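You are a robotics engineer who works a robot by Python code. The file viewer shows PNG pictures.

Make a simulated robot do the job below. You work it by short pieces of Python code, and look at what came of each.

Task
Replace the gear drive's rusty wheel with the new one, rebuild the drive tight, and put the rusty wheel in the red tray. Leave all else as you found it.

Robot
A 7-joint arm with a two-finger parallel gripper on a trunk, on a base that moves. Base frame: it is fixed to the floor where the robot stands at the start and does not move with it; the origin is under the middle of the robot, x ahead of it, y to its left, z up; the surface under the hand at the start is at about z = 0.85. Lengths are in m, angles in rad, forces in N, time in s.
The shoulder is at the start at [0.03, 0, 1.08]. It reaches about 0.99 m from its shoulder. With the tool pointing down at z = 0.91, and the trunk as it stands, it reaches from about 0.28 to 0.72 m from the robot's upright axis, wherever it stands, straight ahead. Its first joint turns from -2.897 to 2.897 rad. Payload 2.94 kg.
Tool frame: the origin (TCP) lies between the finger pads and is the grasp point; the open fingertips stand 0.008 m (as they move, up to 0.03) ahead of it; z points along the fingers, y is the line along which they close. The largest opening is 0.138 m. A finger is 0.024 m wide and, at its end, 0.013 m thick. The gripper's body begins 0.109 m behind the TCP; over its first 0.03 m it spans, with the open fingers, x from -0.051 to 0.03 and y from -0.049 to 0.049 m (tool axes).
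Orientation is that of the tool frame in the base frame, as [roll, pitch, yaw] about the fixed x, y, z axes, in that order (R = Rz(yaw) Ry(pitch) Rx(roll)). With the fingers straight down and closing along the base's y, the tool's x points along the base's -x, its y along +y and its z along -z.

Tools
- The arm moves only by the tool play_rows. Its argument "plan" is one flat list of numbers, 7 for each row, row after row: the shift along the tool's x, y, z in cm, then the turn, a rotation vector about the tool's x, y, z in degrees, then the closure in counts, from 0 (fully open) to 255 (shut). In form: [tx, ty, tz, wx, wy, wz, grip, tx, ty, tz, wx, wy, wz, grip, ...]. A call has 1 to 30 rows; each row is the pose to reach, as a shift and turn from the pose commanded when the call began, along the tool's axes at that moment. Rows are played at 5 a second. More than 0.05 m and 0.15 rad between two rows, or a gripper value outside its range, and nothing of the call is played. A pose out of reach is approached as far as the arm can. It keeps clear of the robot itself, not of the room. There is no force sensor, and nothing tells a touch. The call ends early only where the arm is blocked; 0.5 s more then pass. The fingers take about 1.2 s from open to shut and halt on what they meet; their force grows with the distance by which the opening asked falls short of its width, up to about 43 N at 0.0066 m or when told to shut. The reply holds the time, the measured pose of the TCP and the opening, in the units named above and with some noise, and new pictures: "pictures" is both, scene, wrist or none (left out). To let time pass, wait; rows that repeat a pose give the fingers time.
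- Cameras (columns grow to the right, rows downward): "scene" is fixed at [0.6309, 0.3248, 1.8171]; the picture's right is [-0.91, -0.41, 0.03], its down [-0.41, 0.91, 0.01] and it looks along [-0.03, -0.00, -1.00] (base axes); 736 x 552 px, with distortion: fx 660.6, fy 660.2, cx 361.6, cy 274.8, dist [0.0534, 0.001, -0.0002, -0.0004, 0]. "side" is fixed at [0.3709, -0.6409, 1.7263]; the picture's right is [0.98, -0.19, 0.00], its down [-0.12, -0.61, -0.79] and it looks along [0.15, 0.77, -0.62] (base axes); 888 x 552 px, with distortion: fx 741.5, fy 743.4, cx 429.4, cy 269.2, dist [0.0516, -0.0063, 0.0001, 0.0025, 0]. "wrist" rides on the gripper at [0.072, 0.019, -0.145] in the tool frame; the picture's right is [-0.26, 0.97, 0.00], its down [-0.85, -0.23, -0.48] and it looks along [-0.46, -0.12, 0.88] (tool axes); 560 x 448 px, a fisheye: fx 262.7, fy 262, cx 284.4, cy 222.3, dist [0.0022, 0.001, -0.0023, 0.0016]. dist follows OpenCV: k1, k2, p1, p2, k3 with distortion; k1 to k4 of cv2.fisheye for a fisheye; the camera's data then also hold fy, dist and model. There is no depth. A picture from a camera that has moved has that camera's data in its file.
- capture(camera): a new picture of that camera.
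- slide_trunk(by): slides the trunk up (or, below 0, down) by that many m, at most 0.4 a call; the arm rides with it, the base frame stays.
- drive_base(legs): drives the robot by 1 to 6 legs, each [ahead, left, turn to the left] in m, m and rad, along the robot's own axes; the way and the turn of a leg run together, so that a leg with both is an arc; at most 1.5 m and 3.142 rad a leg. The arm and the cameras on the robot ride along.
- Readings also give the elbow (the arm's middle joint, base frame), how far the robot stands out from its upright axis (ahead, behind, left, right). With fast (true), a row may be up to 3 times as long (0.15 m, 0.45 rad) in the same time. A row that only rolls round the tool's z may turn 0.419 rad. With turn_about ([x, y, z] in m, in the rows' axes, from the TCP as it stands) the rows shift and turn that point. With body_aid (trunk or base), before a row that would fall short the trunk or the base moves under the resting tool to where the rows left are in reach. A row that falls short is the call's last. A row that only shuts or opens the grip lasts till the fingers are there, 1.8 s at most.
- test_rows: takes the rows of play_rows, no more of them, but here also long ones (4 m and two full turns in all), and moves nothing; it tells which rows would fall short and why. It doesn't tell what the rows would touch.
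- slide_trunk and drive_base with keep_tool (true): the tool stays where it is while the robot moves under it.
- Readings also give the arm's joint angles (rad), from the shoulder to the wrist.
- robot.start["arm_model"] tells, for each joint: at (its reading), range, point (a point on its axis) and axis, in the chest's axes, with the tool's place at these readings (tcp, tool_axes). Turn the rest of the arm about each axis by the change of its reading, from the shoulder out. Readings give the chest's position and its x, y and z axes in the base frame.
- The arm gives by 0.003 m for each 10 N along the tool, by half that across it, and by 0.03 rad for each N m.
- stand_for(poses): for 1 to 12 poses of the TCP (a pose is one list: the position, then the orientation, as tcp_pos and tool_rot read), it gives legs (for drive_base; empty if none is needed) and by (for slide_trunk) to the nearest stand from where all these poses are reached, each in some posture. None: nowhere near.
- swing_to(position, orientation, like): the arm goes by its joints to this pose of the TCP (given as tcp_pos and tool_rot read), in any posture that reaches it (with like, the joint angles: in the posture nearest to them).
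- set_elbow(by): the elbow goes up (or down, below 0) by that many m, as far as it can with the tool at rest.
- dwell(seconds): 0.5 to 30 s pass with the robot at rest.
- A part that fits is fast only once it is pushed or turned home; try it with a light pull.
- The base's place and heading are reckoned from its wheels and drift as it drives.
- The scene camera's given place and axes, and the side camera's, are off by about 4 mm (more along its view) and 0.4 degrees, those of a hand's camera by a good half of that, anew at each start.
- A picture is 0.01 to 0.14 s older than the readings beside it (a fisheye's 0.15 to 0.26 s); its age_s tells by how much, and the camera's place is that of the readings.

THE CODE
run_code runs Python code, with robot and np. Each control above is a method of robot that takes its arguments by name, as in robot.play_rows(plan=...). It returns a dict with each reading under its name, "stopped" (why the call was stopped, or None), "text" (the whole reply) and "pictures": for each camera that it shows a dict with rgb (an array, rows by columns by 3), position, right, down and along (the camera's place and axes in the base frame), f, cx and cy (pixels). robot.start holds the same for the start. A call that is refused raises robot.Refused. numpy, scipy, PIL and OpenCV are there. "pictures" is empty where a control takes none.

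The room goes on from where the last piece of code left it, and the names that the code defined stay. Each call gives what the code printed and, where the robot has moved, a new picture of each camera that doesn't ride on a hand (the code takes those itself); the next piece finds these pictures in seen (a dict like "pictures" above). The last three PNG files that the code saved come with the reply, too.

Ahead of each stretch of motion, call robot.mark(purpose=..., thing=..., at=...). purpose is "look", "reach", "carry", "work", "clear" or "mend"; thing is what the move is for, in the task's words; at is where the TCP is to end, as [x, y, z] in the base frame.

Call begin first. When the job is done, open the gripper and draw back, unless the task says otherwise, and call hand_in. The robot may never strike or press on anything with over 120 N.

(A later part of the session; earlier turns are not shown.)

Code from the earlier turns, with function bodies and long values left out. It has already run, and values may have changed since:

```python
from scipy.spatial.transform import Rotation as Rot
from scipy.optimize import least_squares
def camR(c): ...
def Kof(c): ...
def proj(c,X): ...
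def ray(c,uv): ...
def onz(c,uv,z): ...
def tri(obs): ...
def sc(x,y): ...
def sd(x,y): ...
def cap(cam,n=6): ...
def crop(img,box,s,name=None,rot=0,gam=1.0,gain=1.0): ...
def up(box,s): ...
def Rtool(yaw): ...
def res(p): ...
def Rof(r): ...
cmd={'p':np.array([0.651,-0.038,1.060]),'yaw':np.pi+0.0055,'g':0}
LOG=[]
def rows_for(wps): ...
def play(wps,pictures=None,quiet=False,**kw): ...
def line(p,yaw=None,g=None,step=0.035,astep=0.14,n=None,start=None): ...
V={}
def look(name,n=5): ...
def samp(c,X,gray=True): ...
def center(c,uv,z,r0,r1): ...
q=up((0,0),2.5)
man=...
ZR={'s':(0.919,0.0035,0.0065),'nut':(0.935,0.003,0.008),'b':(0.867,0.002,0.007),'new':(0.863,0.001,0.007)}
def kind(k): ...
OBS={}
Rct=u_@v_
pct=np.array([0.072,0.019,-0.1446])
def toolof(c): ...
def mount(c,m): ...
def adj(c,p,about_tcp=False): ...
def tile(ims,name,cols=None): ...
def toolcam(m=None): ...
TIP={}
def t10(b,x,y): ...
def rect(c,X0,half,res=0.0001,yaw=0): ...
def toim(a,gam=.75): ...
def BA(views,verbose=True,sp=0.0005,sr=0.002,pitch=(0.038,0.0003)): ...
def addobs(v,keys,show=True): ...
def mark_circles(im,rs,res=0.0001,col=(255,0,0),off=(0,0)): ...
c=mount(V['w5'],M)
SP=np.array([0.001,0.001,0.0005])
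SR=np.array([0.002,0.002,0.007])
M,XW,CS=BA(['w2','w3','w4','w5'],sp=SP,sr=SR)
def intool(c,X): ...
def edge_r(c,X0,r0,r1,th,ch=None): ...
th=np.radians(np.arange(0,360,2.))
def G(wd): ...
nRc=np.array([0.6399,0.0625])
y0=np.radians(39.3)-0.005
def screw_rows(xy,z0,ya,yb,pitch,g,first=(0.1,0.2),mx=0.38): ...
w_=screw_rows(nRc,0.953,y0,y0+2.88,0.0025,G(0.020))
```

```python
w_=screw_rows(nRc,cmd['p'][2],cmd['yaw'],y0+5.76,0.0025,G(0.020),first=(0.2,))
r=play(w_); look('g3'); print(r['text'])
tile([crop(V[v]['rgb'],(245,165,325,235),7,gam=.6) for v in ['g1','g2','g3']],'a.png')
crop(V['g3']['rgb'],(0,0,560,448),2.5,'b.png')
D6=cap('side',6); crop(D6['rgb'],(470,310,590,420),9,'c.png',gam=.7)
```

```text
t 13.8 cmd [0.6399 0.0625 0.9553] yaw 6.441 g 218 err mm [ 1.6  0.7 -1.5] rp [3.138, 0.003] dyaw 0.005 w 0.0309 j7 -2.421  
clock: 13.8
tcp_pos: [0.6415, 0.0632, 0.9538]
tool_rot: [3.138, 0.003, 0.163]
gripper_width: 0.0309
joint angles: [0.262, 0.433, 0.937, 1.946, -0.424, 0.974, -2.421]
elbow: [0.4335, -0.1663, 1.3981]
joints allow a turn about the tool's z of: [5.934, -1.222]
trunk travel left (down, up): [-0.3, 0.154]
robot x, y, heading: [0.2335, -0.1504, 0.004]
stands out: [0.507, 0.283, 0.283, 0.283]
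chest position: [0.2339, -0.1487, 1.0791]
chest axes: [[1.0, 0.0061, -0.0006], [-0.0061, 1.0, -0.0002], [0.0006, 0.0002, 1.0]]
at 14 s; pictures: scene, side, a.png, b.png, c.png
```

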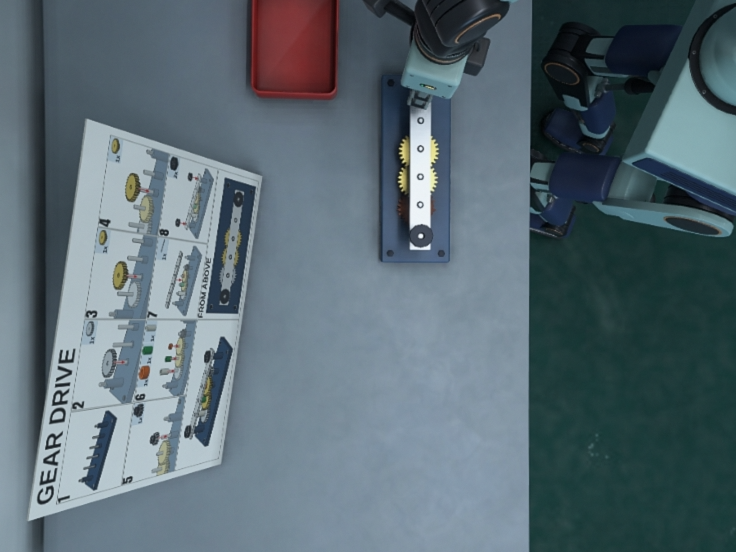

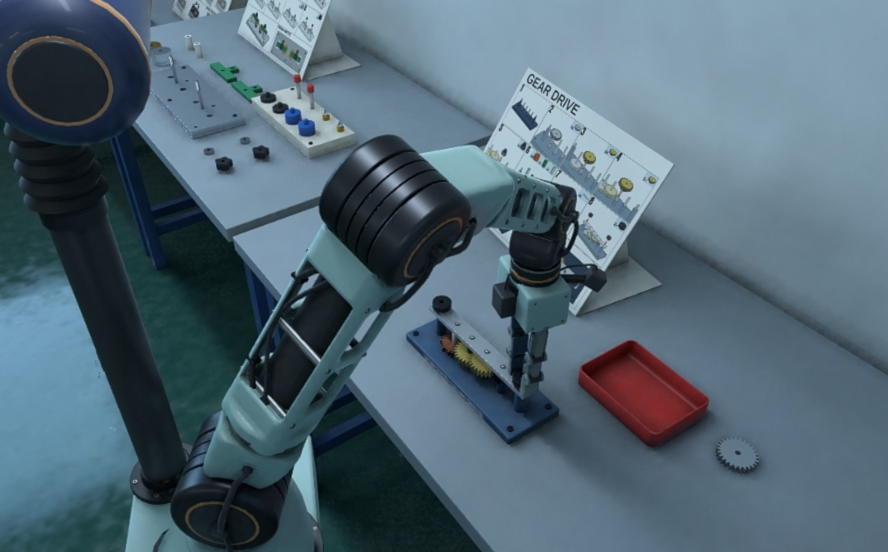

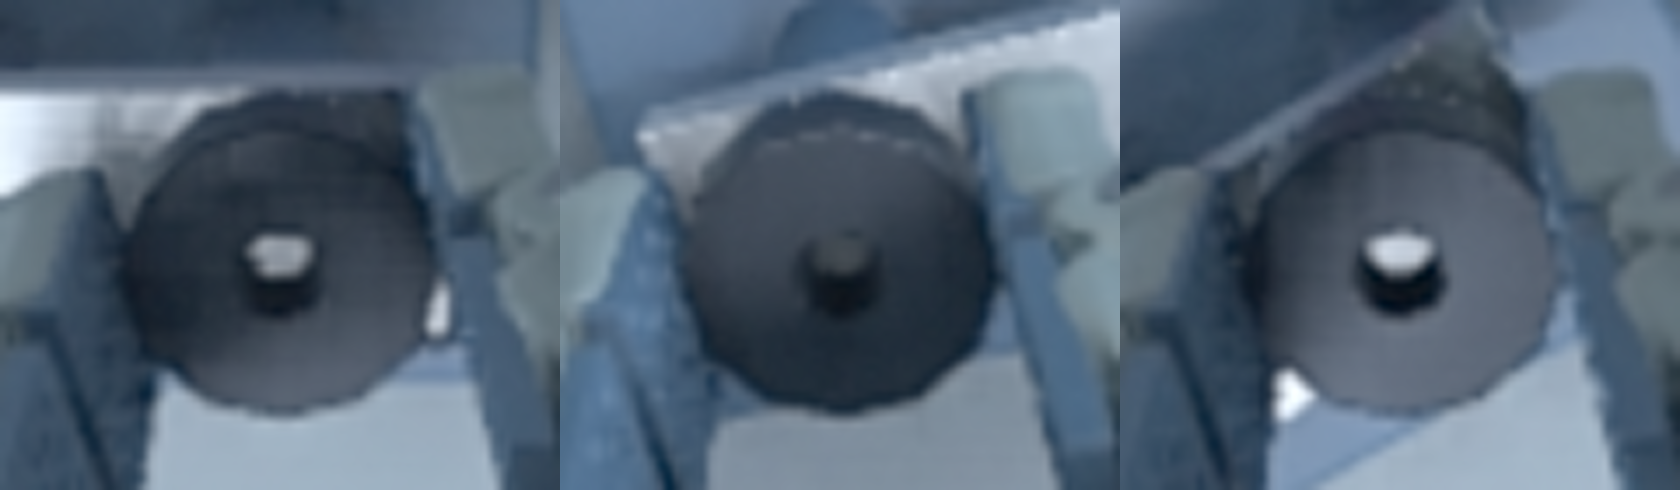

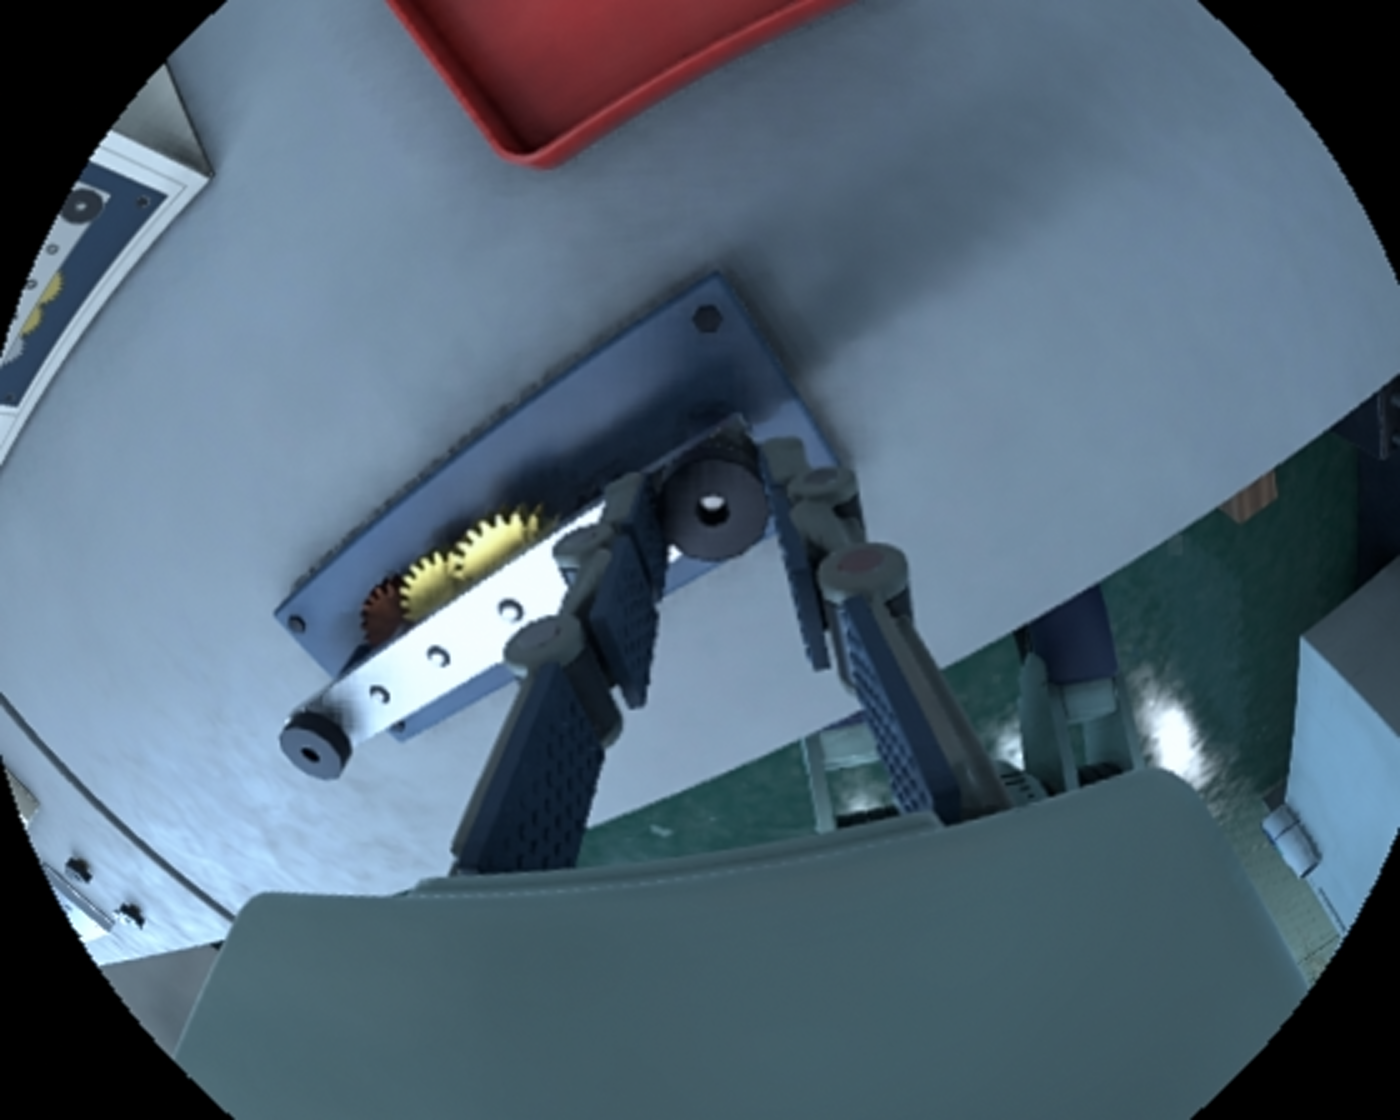

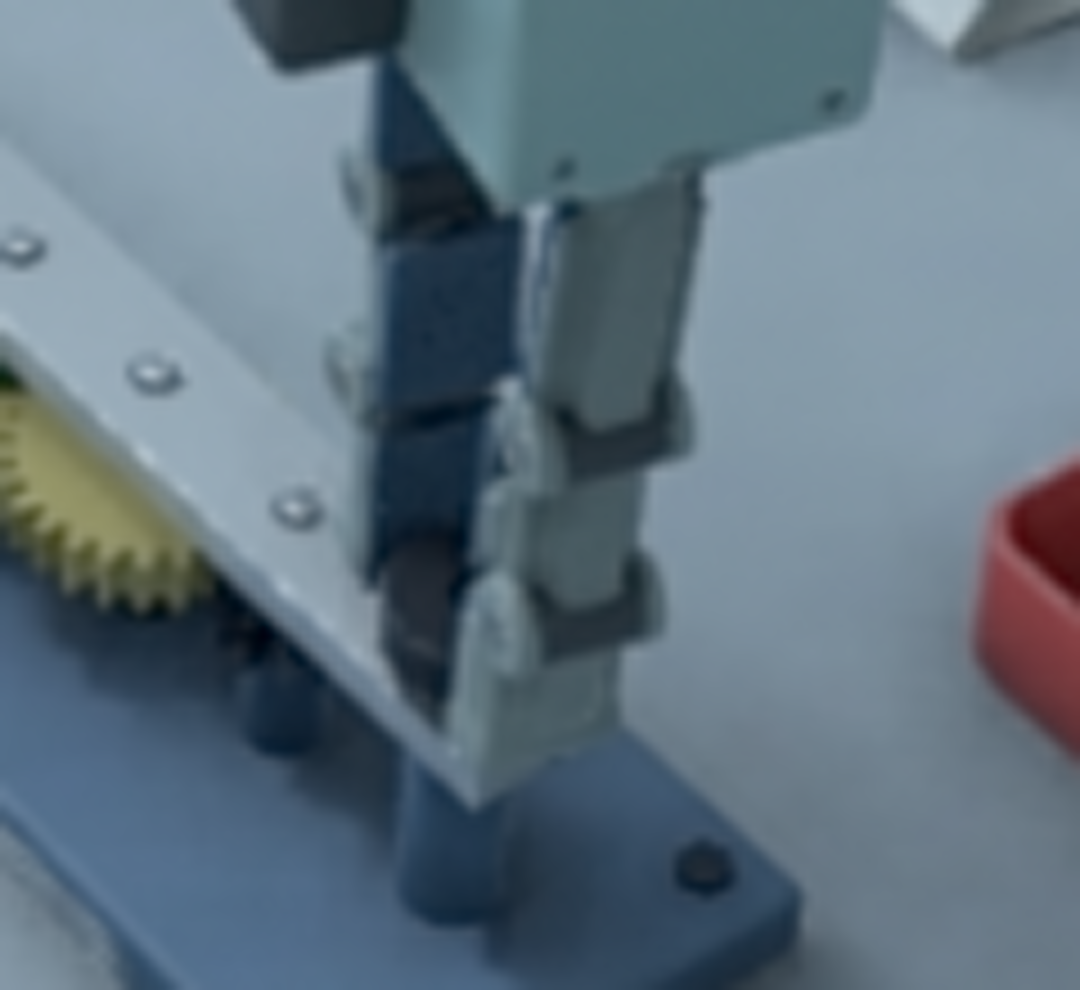

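```python
def nomcam(v,m=None,yawb=0):
    c=dict(V[v]); cm=c['cmd']; m=M if m is None else m
    Rt=Rtool(cm['yaw']+yawb); pt=np.array(cm['p'])
    c['position']=pt+Rt@(pct+m[:3]); c['right'],c['down'],c['along']=Rct@Rot.from_rotvec(m[3:6]).as_matrix().T@Rt.T; c['pt']=pt; c['Rt']=Rt; return c
def addman(v,d):
    OBS.setdefault(v,{})
    for k,p_ in d.items():
        uv,dd=center(V[v],q(*p_),*ZR[kind(k)]); 
        if np.abs(dd).max()>1.2: print('!!',v,k,dd); continue
        OBS[v][k]=uv
addman('g2',{'s1':(1175,383),'s2':(1082,402),'s3':(975,425),'s4':(854,452),'bNR':(624,355),'bNL':(1211,245),'nutL':(1290,380)})
addman('g3',{'s1':(379,694),'s2':(438,656),'s3':(511,610),'bFR':(706,318),'bFL':(297,624),'nutL':(310,754)})
crop(V['g1']['rgb'],(0,0,560,448),2.5,'a.png')
for _,rr in LOG: print(rr['chest position'],rr['chest axes'][0],rr['chest axes'][1][2],rr['trunk travel left (down, up)'])
```

```text
[0.2332, -0.1484, 1.0803] [1.0, 0.006, 0.0] 0.0001 [-0.3, 0.154]
[0.2332, -0.1484, 1.0803] [1.0, 0.006, -0.0001] 0.0 [-0.3, 0.154]
[0.2331, -0.1484, 1.0803] [1.0, 0.006, 0.0] 0.0 [-0.3, 0.154]
[0.2333, -0.1484, 1.0803] [1.0, 0.006, -0.0001] 0.0001 [-0.3, 0.154]
[0.2338, -0.1489, 1.0794] [1.0, 0.0059, -0.0004] 0.0001 [-0.3, 0.154]
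[0.2339, -0.1487, 1.0791] [1.0, 0.0061, -0.0006] -0.0002 [-0.3, 0.154]
at 14 s; pictures: a.png
```

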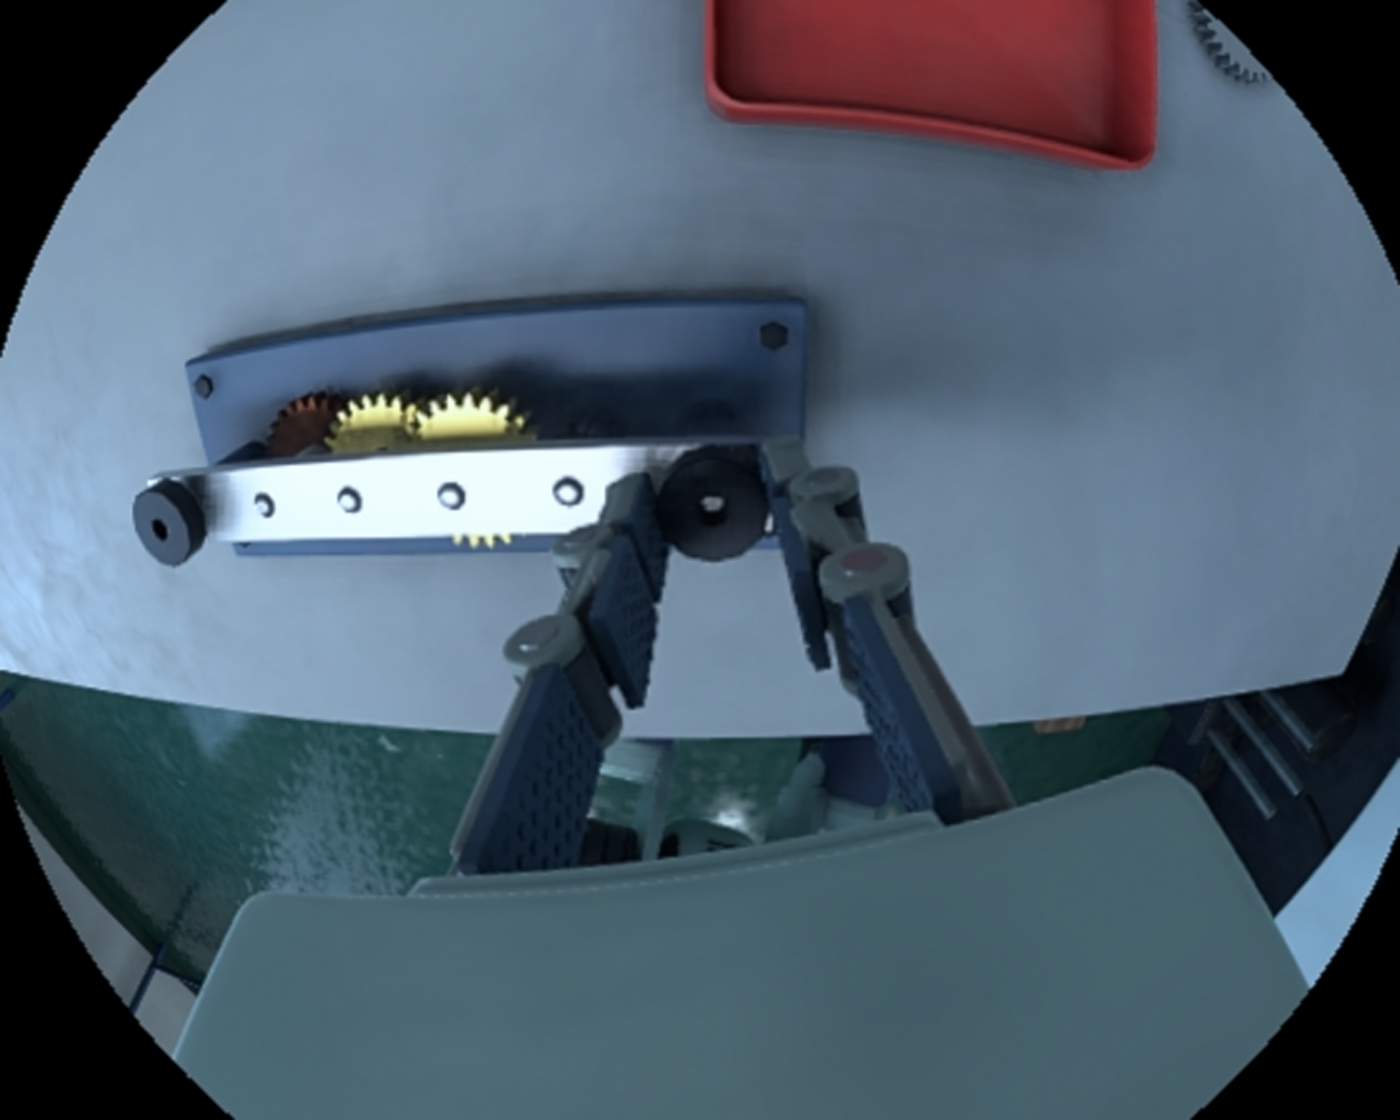

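```python
addman('g1',{'s1':(264,505),'s2':(349,499),'s3':(451,495),'s4':(569,491),'bFR':(773,335),'bFL':(204,385),'nutL':(159,529)})
V['w2']['cmd']={'p':np.array([0.651,-0.038,1.060]),'yaw':np.pi+0.0055,'g':0}
def BA(views,loose=(),verbose=True,pitch=(0.038,0.0002)):
    keys=sorted({k for v in views for k in OBS[v]})
    X0=np.array([XW[k] if k in XW else np.mean([onz(V[v],OBS[v][k],ZR[kind(k)][0])[0] for v in views if k in OBS[v]],0) for k in keys])
    nv=len(views)
    def cams(p): return {v:adj(nomcam(v,p[:6]),p[6+6*i:12+6*i],True) for i,v in enumerate(views)}
    o=6+6*nv; o2=o+3*len(keys)
    def res(p):
        cs=cams(p); X=dict(zip(keys,p[o:o2].reshape(-1,3))); r=[]
        for v in views:
            ks=list(OBS[v]); e=proj(cs[v],[X[k] for k in ks])-np.array([OBS[v][k] for k in ks])
            r+=list((e/np.array([[0.4 if kind(k) in('nut','b') else 0.25] for k in ks])).ravel())
        r+=list(p[:3]/0.0025)+list(p[3:6]/0.004)
        for i,v in enumerate(views): r+=list(p[6+6*i:9+6*i]/(np.array([.001,.001,.003]) if v in loose else np.array([.0006,.0006,.0004])))+list(p[9+6*i:12+6*i]/np.array([.003,.003,.01]))
        S=np.array([X['s%d'%i] for i in (1,2,3,4)]); r+=list(np.diff(S,2,axis=0).ravel()/0.0001)+list(np.diff(S[:,2])/0.00005)
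        r.append((np.linalg.norm(S[3]-S[0])/3-pitch[0])/pitch[1])
        bs=[X[k][2] for k in keys if k[0]=='b']; r+=list(np.diff(bs)/0.0002)
        if 'nutL' in X and 'nutR' in X: r.append((X['nutL'][2]-X['nutR'][2])/0.0003)
        tc=toolcam(p[:6])
        for j,(w_,uvs) in enumerate(TIP.items()):
            z,ww=p[o2+2*j:o2+2*j+2]
            r+=list((proj(tc,[[sx*0.012,sy*ww/2,z] for sx,sy in [(1,-1),(-1,-1),(1,1),(-1,1)]])-np.array(uvs)).ravel()/0.35)
            r.append((ww-w_)/0.0007)
            if w_>0.137: r.append((z-0.008)/0.0005)
        return np.array(r)
    s=least_squares(res,np.r_[M,np.zeros(o-6),X0.ravel(),np.ravel([[0.02,w_] for w_ in TIP])],x_scale=1e-3)
    cov=np.linalg.inv(s.jac.T@s.jac); sg=np.sqrt(np.diag(cov))
    X=dict(zip(keys,s.x[o:o2].reshape(-1,3)))
    if verbose:
        print('cost',s.cost,'mount',s.x[:6],sg[:6]); print('tips',s.x[o2:])
        for i,v in enumerate(views): print(v,s.x[6+6*i:12+6*i],'z %.4f'%(V[v]['cmd']['p'][2]+s.x[8+6*i]))
        for j,k in enumerate(keys): print(k,X[k],sg[o+3*j:o+3+3*j]*1000)
        print('pitch',np.linalg.norm(X['s4']-X['s1'])/3)
    return s.x[:6],X,cams(s.x)
M,XW,CS=BA(['w2','w3','w4','w5','g1','g2','g3'],loose=('g2','g3'))
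```

```text
cost 25.386790530679413 mount [-0.0009 -0.0005  0.0008 -0.0016 -0.0003 -0.0033] [0.0005 0.0004 0.0007 0.0017 0.0023 0.0016]
tips [0.008  0.1381 0.027  0.0729 0.0281 0.0519]
w2 [0.0001 0.0006 0.     0.0016 0.0009 0.0028] z 1.0600
w3 [-0.0006 -0.0006  0.0002 -0.0015  0.0007  0.0117] z 1.0202
w4 [-0.0002 -0.0002  0.0003  0.0011 -0.0002  0.0187] z 0.9903
w5 [ 0.      0.0003 -0.0003 -0.0006 -0.0001  0.0019] z 0.9537
g1 [ 0.0005 -0.     -0.0002 -0.0004 -0.0003 -0.0019] z 0.9528
g2 [-0.0001 -0.0001 -0.001  -0.0002 -0.0005  0.0054] z 0.9532
g3 [ 0.0005 -0.0001 -0.0014 -0.0007 -0.0004 -0.039 ] z 0.9539
bFL [0.582  0.2786 0.8665] [1.1535 1.2415 1.3516]
bFR [0.6827 0.0578 0.8665] [0.3685 0.3856 1.3382]
bNL [0.5146 0.2482 0.8665] [1.1269 1.2812 1.3436]
bNR [0.616  0.0271 0.8665] [0.4452 0.4531 1.3489]
new [ 0.9187 -0.0626  0.8613] [2.0803 1.3534 2.2308]
nutL [0.5569 0.2438 0.9341] [0.9736 0.844  0.9611]
nutR [0.64   0.0626 0.9339] [0.3536 0.3399 0.9588]
s1 [0.5749 0.2048 0.9181] [0.7739 0.604  0.9105]
s2 [0.5907 0.1703 0.9181] [0.6388 0.4951 0.9096]
s3 [0.6064 0.1359 0.9181] [0.5135 0.4014 0.9093]
s4 [0.6221 0.1014 0.9181] [0.4064 0.3343 0.9098]
pitch 0.03788601795295696
at 14 s; pictures: none, as the robot has not moved
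```

```python
cs=[robot.capture(camera='wrist') for _ in range(3)]
for x in cs:
    c=x['pictures']['wrist']; print(x['text'],c['age_s'],c['position'],[center(c,q(*p_),*ZR[kind(k)])[0] for k,p_ in [('bFL',(297,624)),('bFR',(706,318))]])
print(OBS['g3'],V['g3']['age_s'],V['g3']['position'])
tile([crop(V['g3']['rgb'],(100,200,220,320),6),crop(c['rgb'],(100,200,220,320),6)],'a.png')
```

```text
taken 0.228 [0.713  0.0567 1.0994] [array([118.4746, 248.7598]), array([282.6625, 127.1461])]
taken 0.228 [0.713  0.0567 1.0994] [array([118.4725, 248.7573]), array([282.6536, 127.1433])]
taken 0.228 [0.713  0.0567 1.0994] [array([118.4621, 248.7865]), array([282.6423, 127.1396])]
{'s1': array([151.4478, 277.1229]), 's2': array([175.0118, 261.9885]), 's3': array([203.9248, 243.5696]), 'bFR': array([282.6524, 127.1499]), 'bFL': array([118.4629, 248.7818]), 'nutL': array([123.7238, 301.532 ])} 0.228 [0.713  0.0567 1.0994]
at 14 s; pictures: a.png
```

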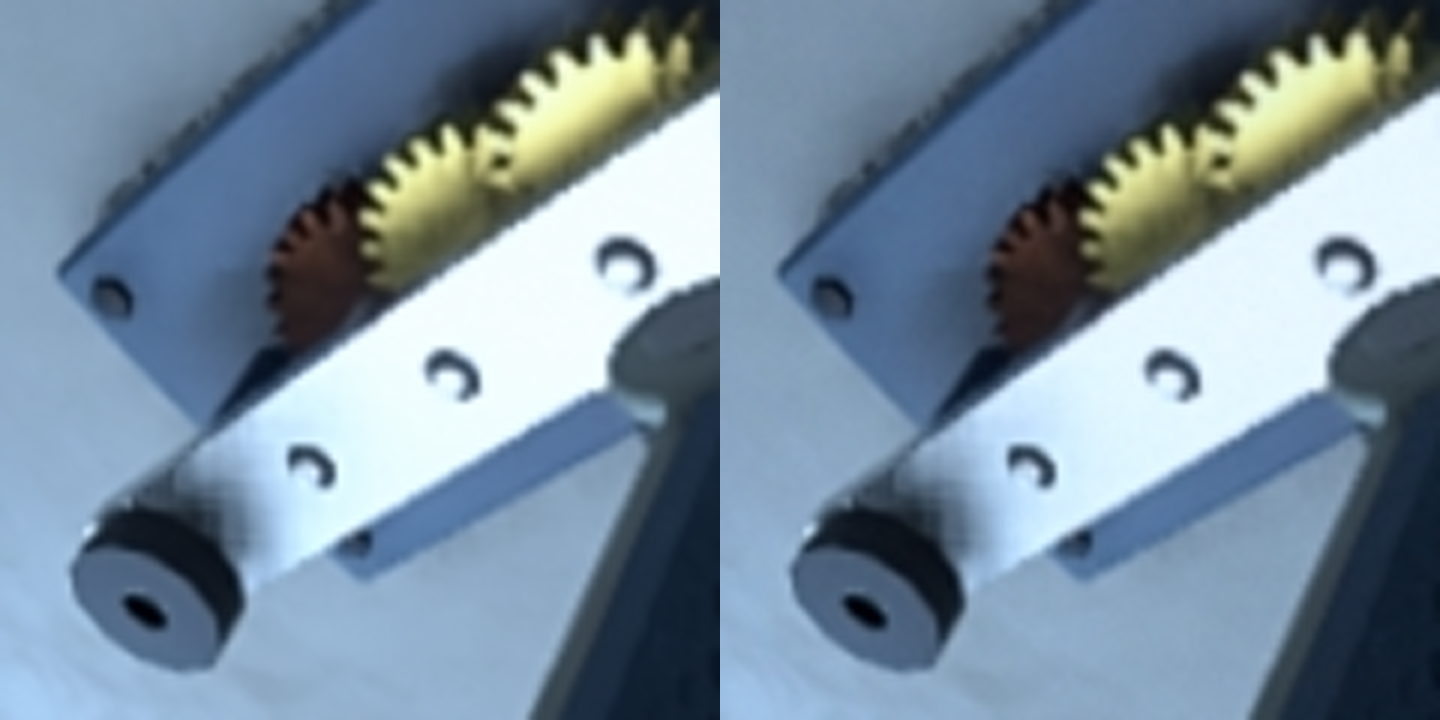

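```python
w_=screw_rows(nRc,cmd['p'][2],cmd['yaw'],y0+np.radians(390)-0.05,0.00125,G(0.020),first=(0.2,),mx=0.3)
w_.append((w_[-1][0],y0+np.radians(390),G(0.020)))
r=play(w_); look('g4'); print(r['text'])
def auto(v,keys,c=None,tol=1.5):
    c=c or nomcam(v); OBS.setdefault(v,{})
    for k in keys:
        uv0=proj(c,XW[k])[0]
        if not(5<uv0[0]<555 and 5<uv0[1]<443): continue
        z,r0,r1=ZR[kind(k)]
        uv,dd=center(c,uv0,XW[k][2],r0,r1); print(v,k,uv,dd)
        if np.abs(dd).max()<tol: OBS[v][k]=uv
crop(V['g4']['rgb'],(0,0,560,448),2.5,'b.png')
```

```text
t 15.2 cmd [0.6399 0.0625 0.9555] yaw 7.488 g 218 err mm [ 0.1  1.2 -1.4] rp [3.137, 0.005] dyaw 0.003 w 0.0309 j7 -3.005  
clock: 15.2
tcp_pos: [0.64, 0.0637, 0.9541]
tool_rot: [3.137, 0.005, 1.208]
gripper_width: 0.0309
joint angles: [0.531, 0.942, 1.543, 1.948, -0.988, 1.335, -3.005]
elbow: [0.5328, -0.2656, 1.292]
joints allow a turn about the tool's z of: [6.283, -0.175]
trunk travel left (down, up): [-0.3, 0.154]
robot x, y, heading: [0.2334, -0.1505, 0.004]
stands out: [0.475, 0.283, 0.294, 0.283]
chest position: [0.2335, -0.1486, 1.0796]
chest axes: [[1.0, 0.0061, -0.0002], [-0.0061, 1.0, -0.0003], [0.0001, 0.0003, 1.0]]
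at 15 s; pictures: scene, side, b.png
```

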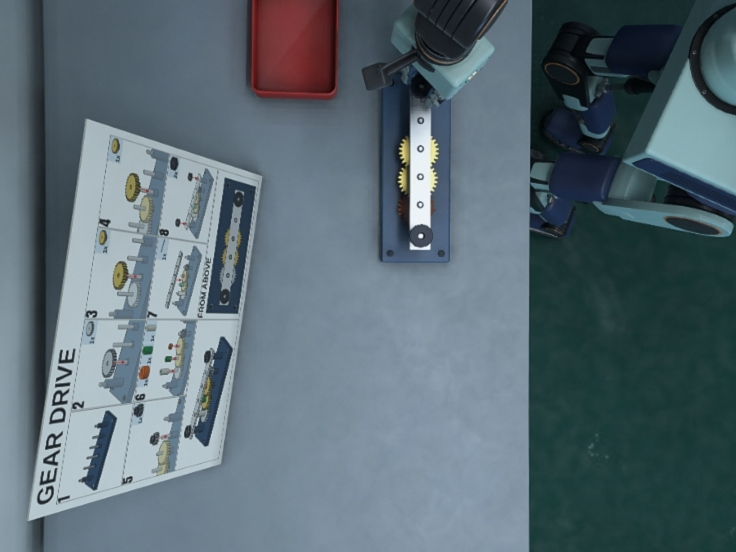

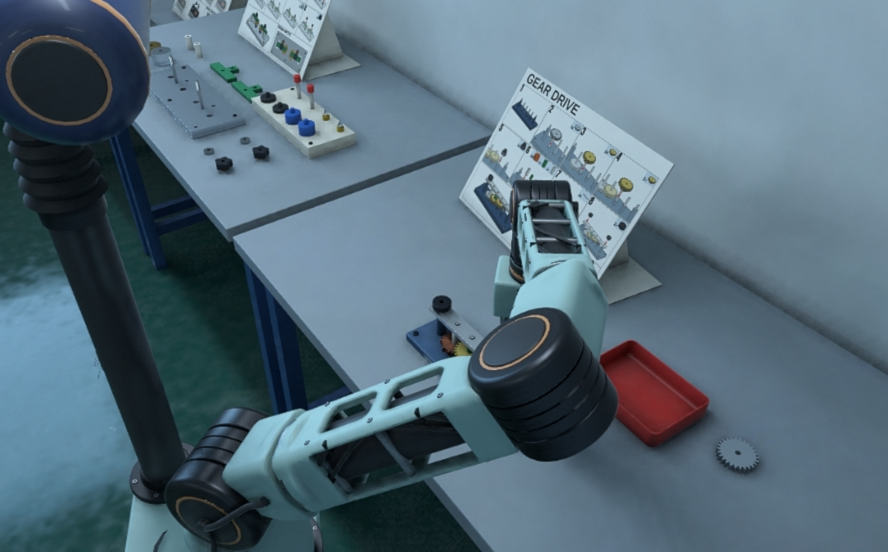

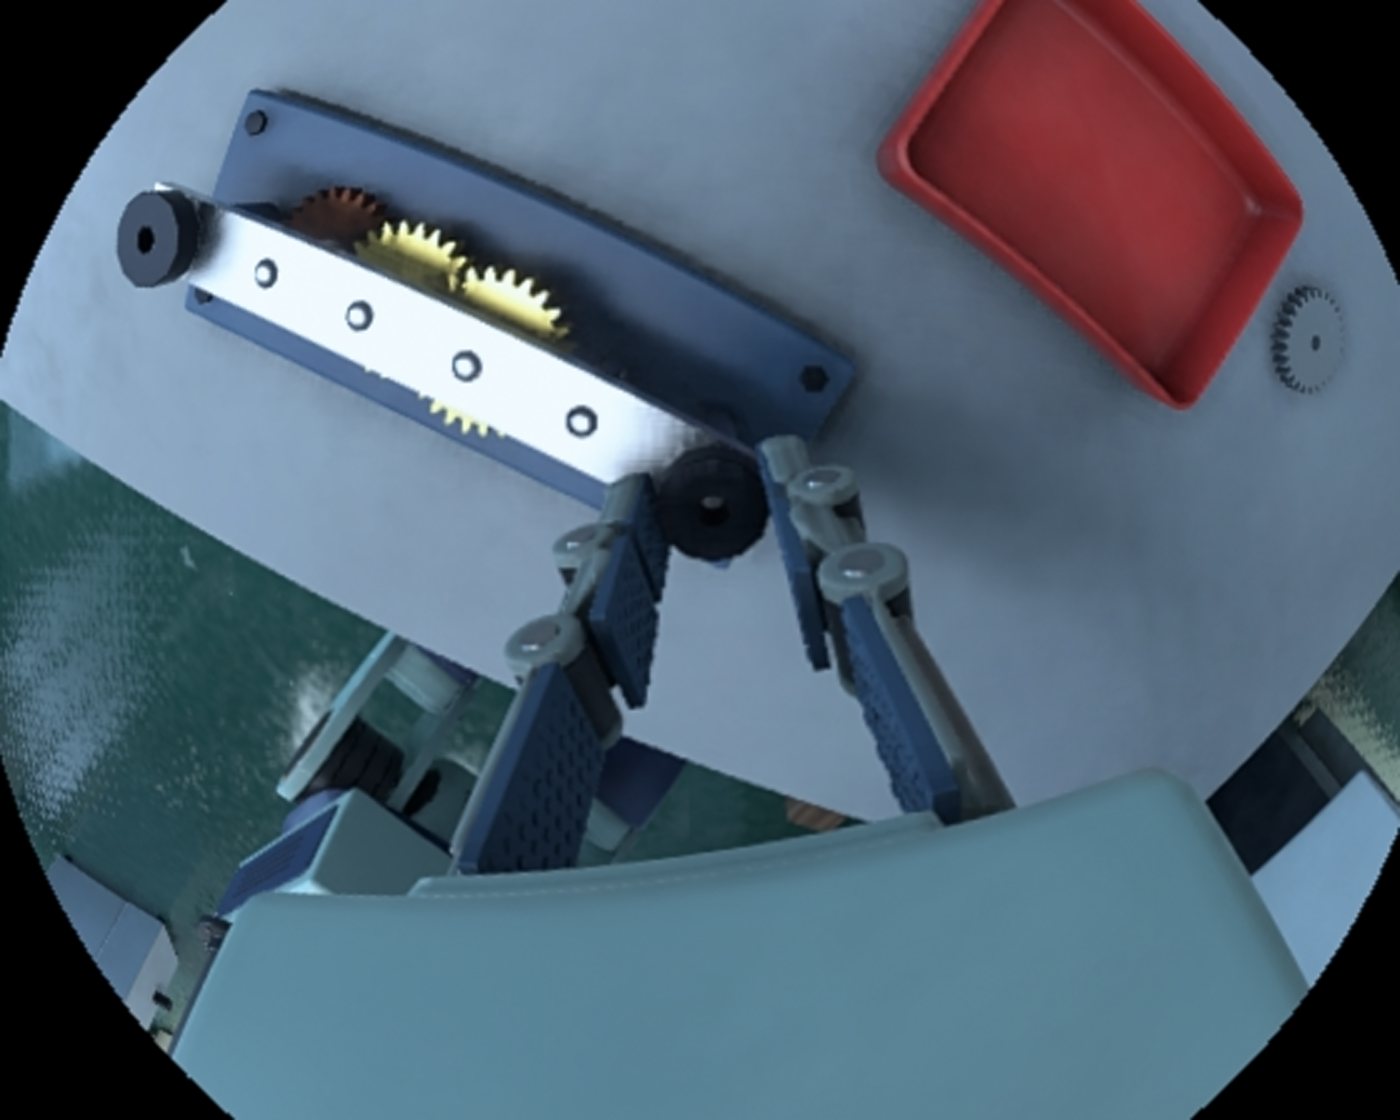

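```python
def chest(r): return 'chest %s tilt %s'%(r['chest position'],r['chest axes'][2][:2])
def rewind(xy,z,yb,gopen,mx=0.41):
    p0=cmd['p'].copy(); ya=cmd['yaw']
    w_=[(p0,ya,gopen)]
    T=abs(yb-ya); s=np.sign(yb-ya); n=int(np.ceil((T-0.4)/mx))
    a=[0.25]+list(0.25+(T-0.4)*np.arange(1,n+1)/n)+[T]
    for x in a: w_.append((p0+(np.r_[xy,z]-p0)*x/T,ya+s*x,gopen))
    return w_
PITCH=0.00125
zg=0.953+390/360*PITCH
w_=rewind(nRc,zg,y0,G(0.042)); w_.append((w_[-1][0],y0,G(0.020)))
r=play(w_); print(chest(r),r['joint angles']); look('g5')
def stroke(xy,z0,ya,T,g,pull=0.0015):
    s=np.sign(T); A=abs(T); n=int(np.ceil((A-0.45)/0.40))
    a=[0.1,0.3]+list(0.3+(A-0.45)*np.arange(1,n+1)/n)+[A]
    return [(np.r_[xy,z0+s*x*PITCH/(2*np.pi)+pull*min(1,x/1.0)],ya+s*x,g) for x in a]
if abs(r['gripper_width']-0.0309)<0.0012:
    r=play(stroke(nRc,zg,y0,np.radians(330),G(0.020))); print(chest(r),r['joint angles']); look('g6')
    tile([crop(V[v]['rgb'],(245,165,325,235),7,gam=.6) for v in ['g3','g5','g6']],'a.png')
```

```text
t 20.9 cmd [0.6399 0.0625 0.9544] yaw 0.681 g 218 err mm [0.5 0.  0.9] rp [3.141, -0.001] dyaw 0.000 w 0.0309 j7 3.011  
chest [0.2336, -0.149, 1.0797] tilt [0.0001, -0.0002] [-0.396, 0.288, 0.126, 1.948, -0.044, 0.906, 3.011]
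t 24.6 cmd [0.6399 0.0625 0.957 ] yaw 6.441 g 218 err mm [-0.5 -0.5 -0.8] rp [3.139, -0.004] dyaw 0.005 w 0.0309 j7 -2.208  
chest [0.2338, -0.1491, 1.0798] tilt [0.0003, -0.0003] [0.456, 0.616, 1.255, 1.948, -0.674, 1.086, -2.208]
at 25 s; pictures: scene, side, a.png
```

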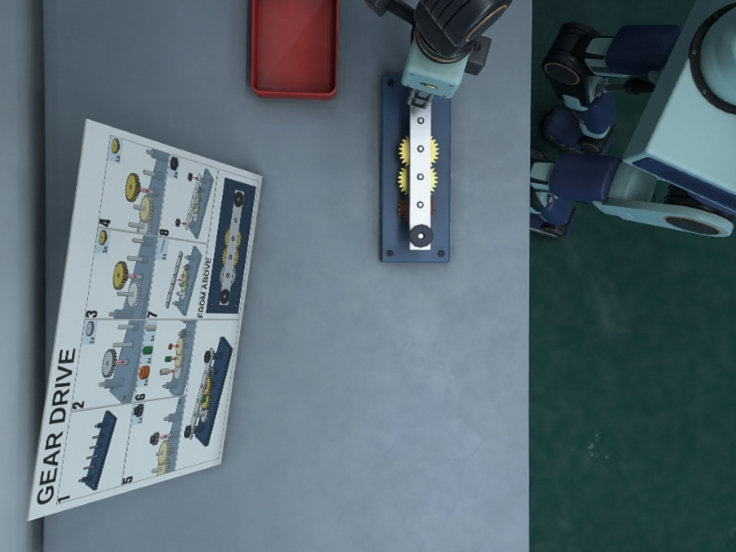

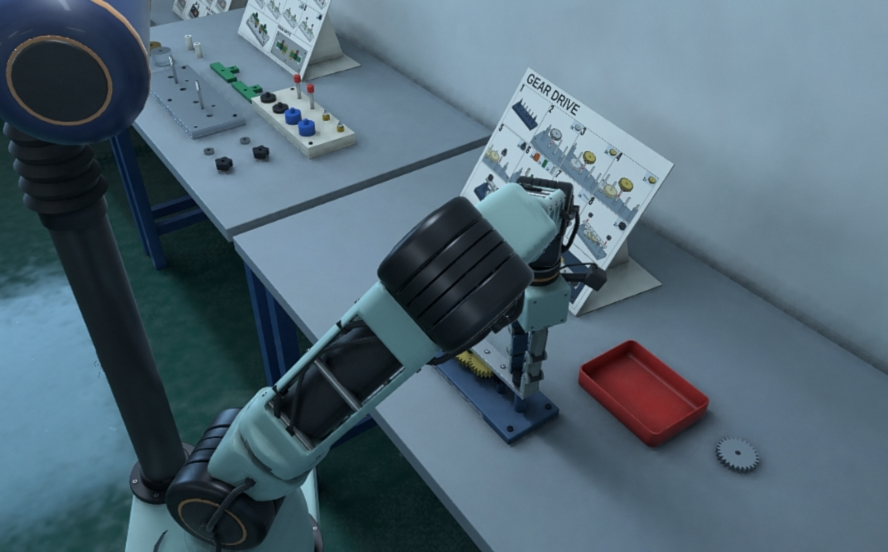

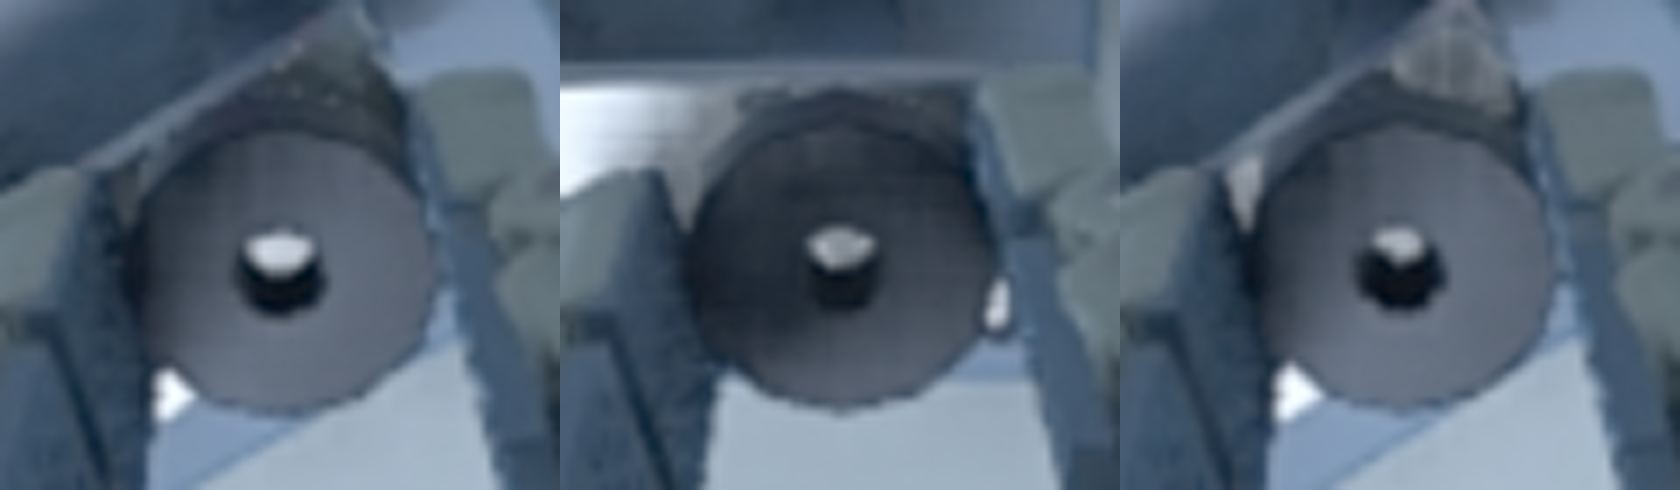

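```python
r=play(line(cmd['p']+[0,0,0.003],n=2)); print(chest(r),r['joint angles']); look('g7')
tile([crop(V[v]['rgb'],(245,165,325,235),7,gam=.6) for v in ['g5','g6','g7']],'a.png')
def locate(v,keys,yawbs=(0,),verbose=True,tol=2.0):
    # pose of the hand from known features
    best=None
    for yb in yawbs:
        c=nomcam(v,yawb=yb); ob={}
        for k in keys:
            uv0=proj(c,XW[k])[0]
            if not(5<uv0[0]<555 and 5<uv0[1]<443): continue
            z,r0,r1=ZR[kind(k)]; uv,dd=center(c,uv0,XW[k][2],r0,r1)
            if np.abs(dd).max()<tol: ob[k]=uv
        if best is None or len(ob)>len(best): best=ob
    ob=best; c0=nomcam(v)
    def res(p):
        c=adj(c0,p,True); return np.r_[((proj(c,[XW[k] for k in ob])-np.array(list(ob.values())))/0.25).ravel(),p/np.array([.002,.002,.004,.003,.003,.03])]
    s=least_squares(res,np.zeros(6),x_scale=1e-3,loss='soft_l1'); c=adj(c0,s.x,True); CS[v]=c; OBS[v]=ob
    if verbose: print(v,list(ob),'d',s.x,'tcp',c['pt'],'cost %.1f'%s.cost)
    return c
locate('g5',['s1','s2','s3','s4','bFR','bFL','nutL'],(0,.01,.02))
for v in ['g3','g6','g7']: locate(v,['s1','s2','s3','bFR','bFL','nutL'],(0,-.01,-.02,-.04))
locate('g4',['s1','s2','s3','s4','bFR','bFL','nutL','new'],(0,-.01,-.02));
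```

```text
t 25.1 cmd [0.6399 0.0625 0.96  ] yaw 6.441 g 218 err mm [-0.5 -0.5 -3.8] rp [3.139, -0.002] dyaw 0.004 w 0.0309 j7 -2.208  
chest [0.2341, -0.1487, 1.0797] tilt [0.0008, 0.0002] [0.457, 0.614, 1.257, 1.948, -0.672, 1.086, -2.208]
g5 ['s1', 's2', 's3', 's4', 'bFR', 'bFL', 'nutL'] d [ 0.0006  0.      0.0009  0.0036 -0.0006  0.0001] tcp [0.6405 0.0625 0.9553] cost 1.6
g3 ['s1', 's2', 's3', 'bFR', 'bFL'] d [ 0.0005 -0.0002 -0.0014  0.0001 -0.0003 -0.0398] tcp [0.6404 0.0623 0.9539] cost 1.0
g6 ['s2', 's3', 'bFR'] d [ 0.0009 -0.0012  0.002  -0.0018 -0.001  -0.0499] tcp [0.6408 0.0613 0.959 ] cost 14.9
g7 ['s2', 'bFR'] d [ 0.0014  0.0013 -0.0004  0.0001 -0.0002 -0.0257] tcp [0.6413 0.0638 0.9596] cost 0.7
g4 ['s1', 's2', 's3', 's4', 'bFR', 'bFL', 'nutL'] d [ 0.0003  0.0003 -0.0016 -0.0022 -0.004  -0.0056] tcp [0.6402 0.0628 0.9539] cost 1.9
at 25 s; pictures: scene, side, a.png
```

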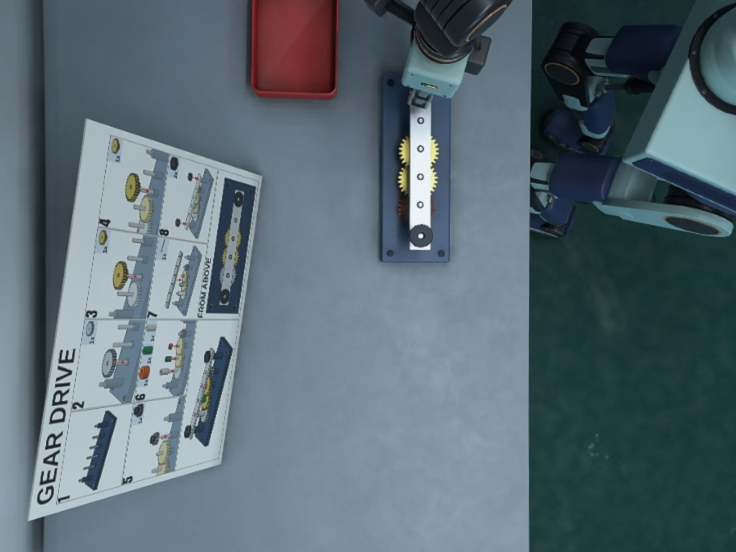

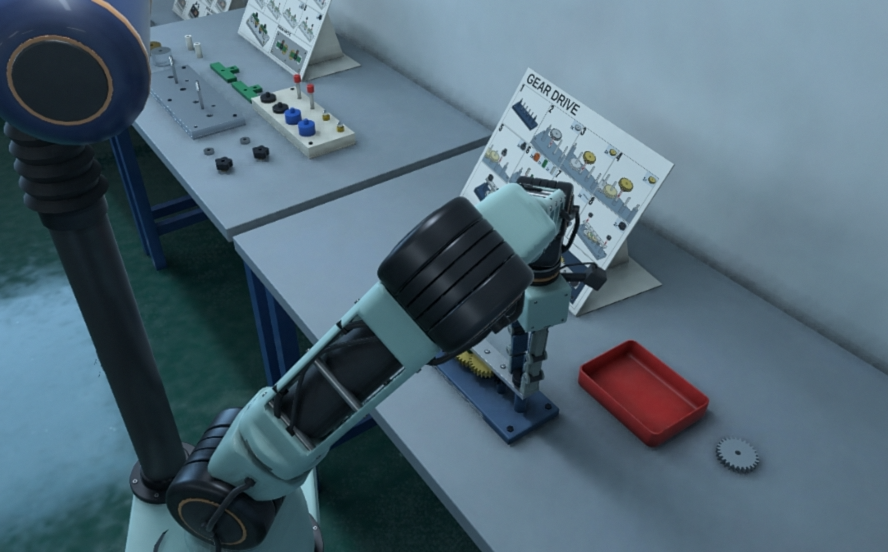

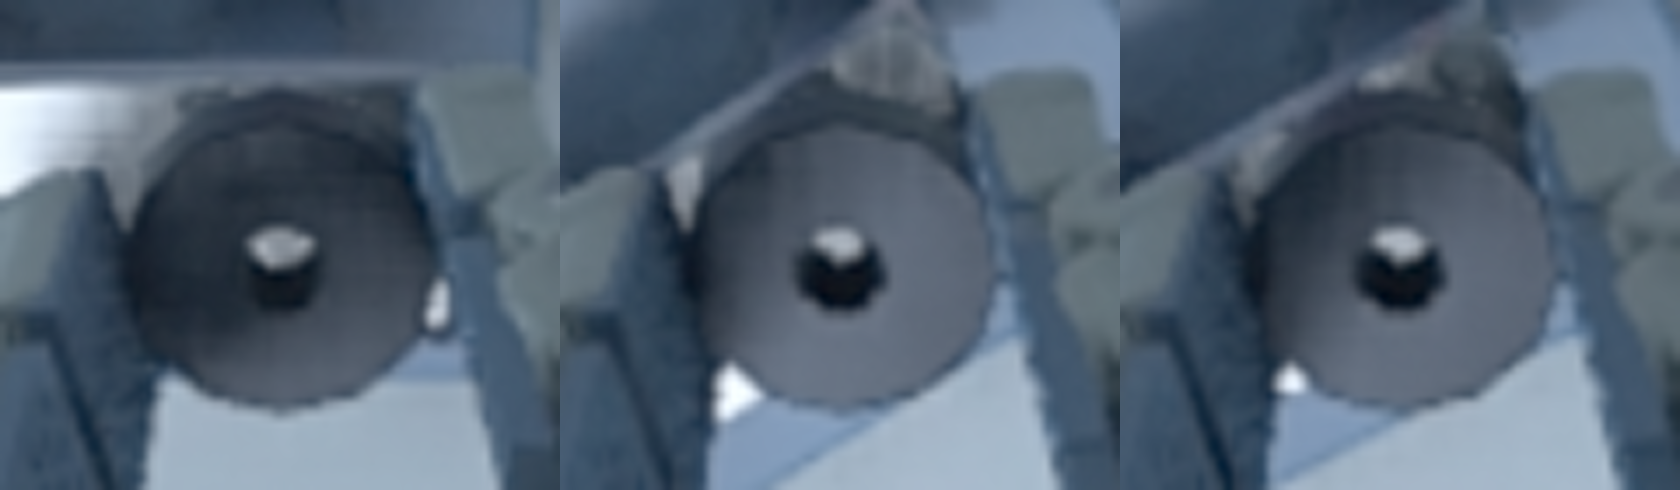

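```python
turnsR=720
def restroke(xy,zbase,done,ya,T,pull=0.003,gw=0.020):
    zg=zbase+done/360*PITCH
    p_=np.r_[xy,zg]; w_=[(p_,cmd['yaw'],cmd['g'])]
    sv=cmd['p']; cmd['p']=p_; w_+=rewind(xy,zg,ya,G(0.042)); cmd['p']=sv
    w_.append((p_,ya,G(gw)))
    r=play(w_); print(chest(r),r['joint angles'])
    assert abs(r['gripper_width']-0.0309)<0.0015
    r=play(stroke(xy,zg,ya,np.radians(T),G(gw),pull)); print(chest(r),r['joint angles'])
    return r
r=restroke(nRc,0.953,turnsR,y0,330); turnsR+=330; look('g8')
tile([crop(V[v]['rgb'],(245,165,325,235),7,gam=.6) for v in ['g3','g7','g8']],'a.png')
```

```text
t 30.0 cmd [0.6399 0.0625 0.9555] yaw 0.681 g 218 err mm [-0.4 -0.1  0.7] rp [-3.141, -0.003] dyaw -0.003 w 0.0309 j7 3.009  
chest [0.2337, -0.1491, 1.0789] tilt [0.0002, -0.0002] [-0.408, 0.286, 0.112, 1.946, -0.04, 0.909, 3.009]
t 33.9 cmd [0.6399 0.0625 0.9596] yaw 6.441 g 218 err mm [ 0.4 -0.4 -2.3] rp [-3.141, -0.001] dyaw 0.006 w 0.0309 j7 -2.229  
chest [0.2339, -0.1485, 1.079] tilt [0.0006, 0.0004] [0.45, 0.595, 1.237, 1.946, -0.648, 1.075, -2.229]
at 34 s; pictures: scene, side, a.png
```

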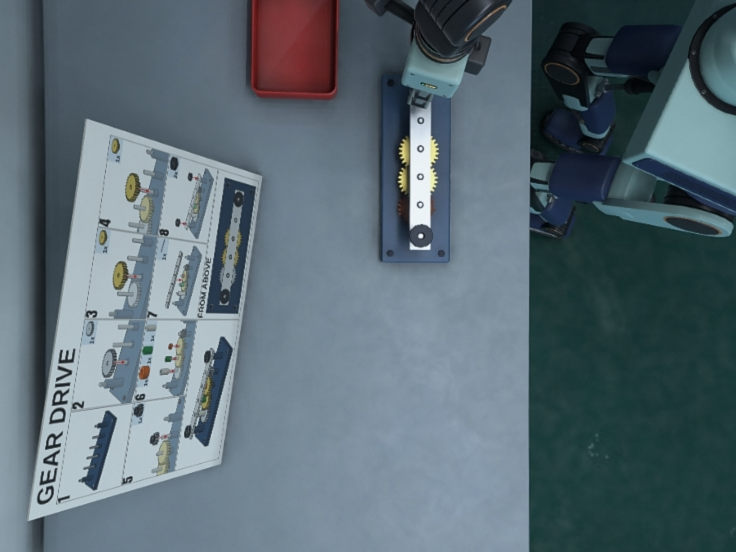

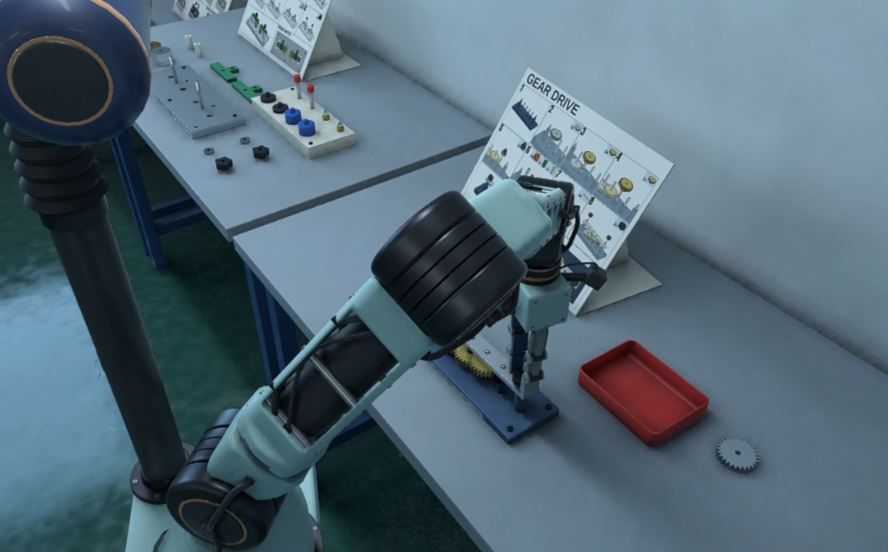

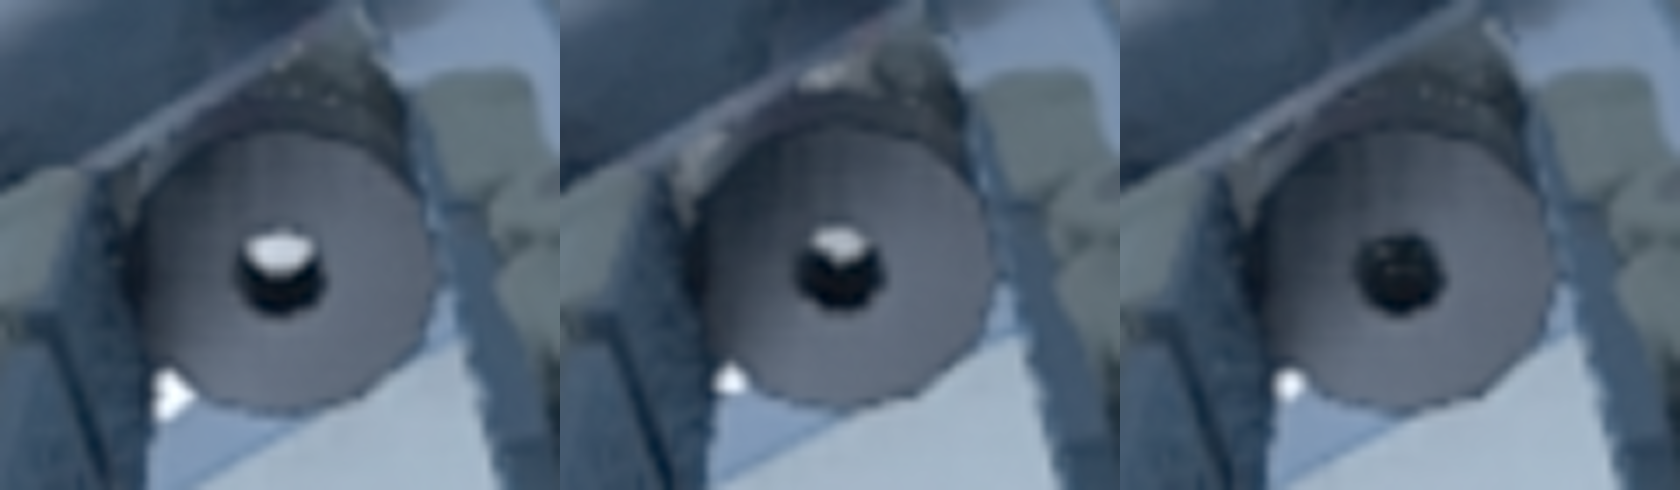

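```python
r=restroke(nRc,0.953,turnsR,y0,330); turnsR+=330; look('g9')
tile([crop(V[v]['rgb'],(245,165,325,235),7,gam=.6) for v in ['g7','g8','g9']],'a.png')
```

```text
t 38.7 cmd [0.6399 0.0625 0.9566] yaw 0.681 g 218 err mm [0.4 0.4 1. ] rp [3.136, 0.0] dyaw 0.002 w 0.0309 j7 2.993  
chest [0.2337, -0.149, 1.0794] tilt [0.0002, -0.0002] [-0.461, 0.284, 0.056, 1.943, -0.026, 0.913, 2.993]
t 42.5 cmd [0.6399 0.0625 0.9608] yaw 6.441 g 218 err mm [ 0.7  0.6 -1.6] rp [3.139, -0.006] dyaw 0.004 w 0.0309 j7 -2.248  
chest [0.2342, -0.1488, 1.0798] tilt [0.0009, 0.0] [0.433, 0.567, 1.206, 1.946, -0.62, 1.061, -2.248]
at 43 s; pictures: scene, side, a.png
```

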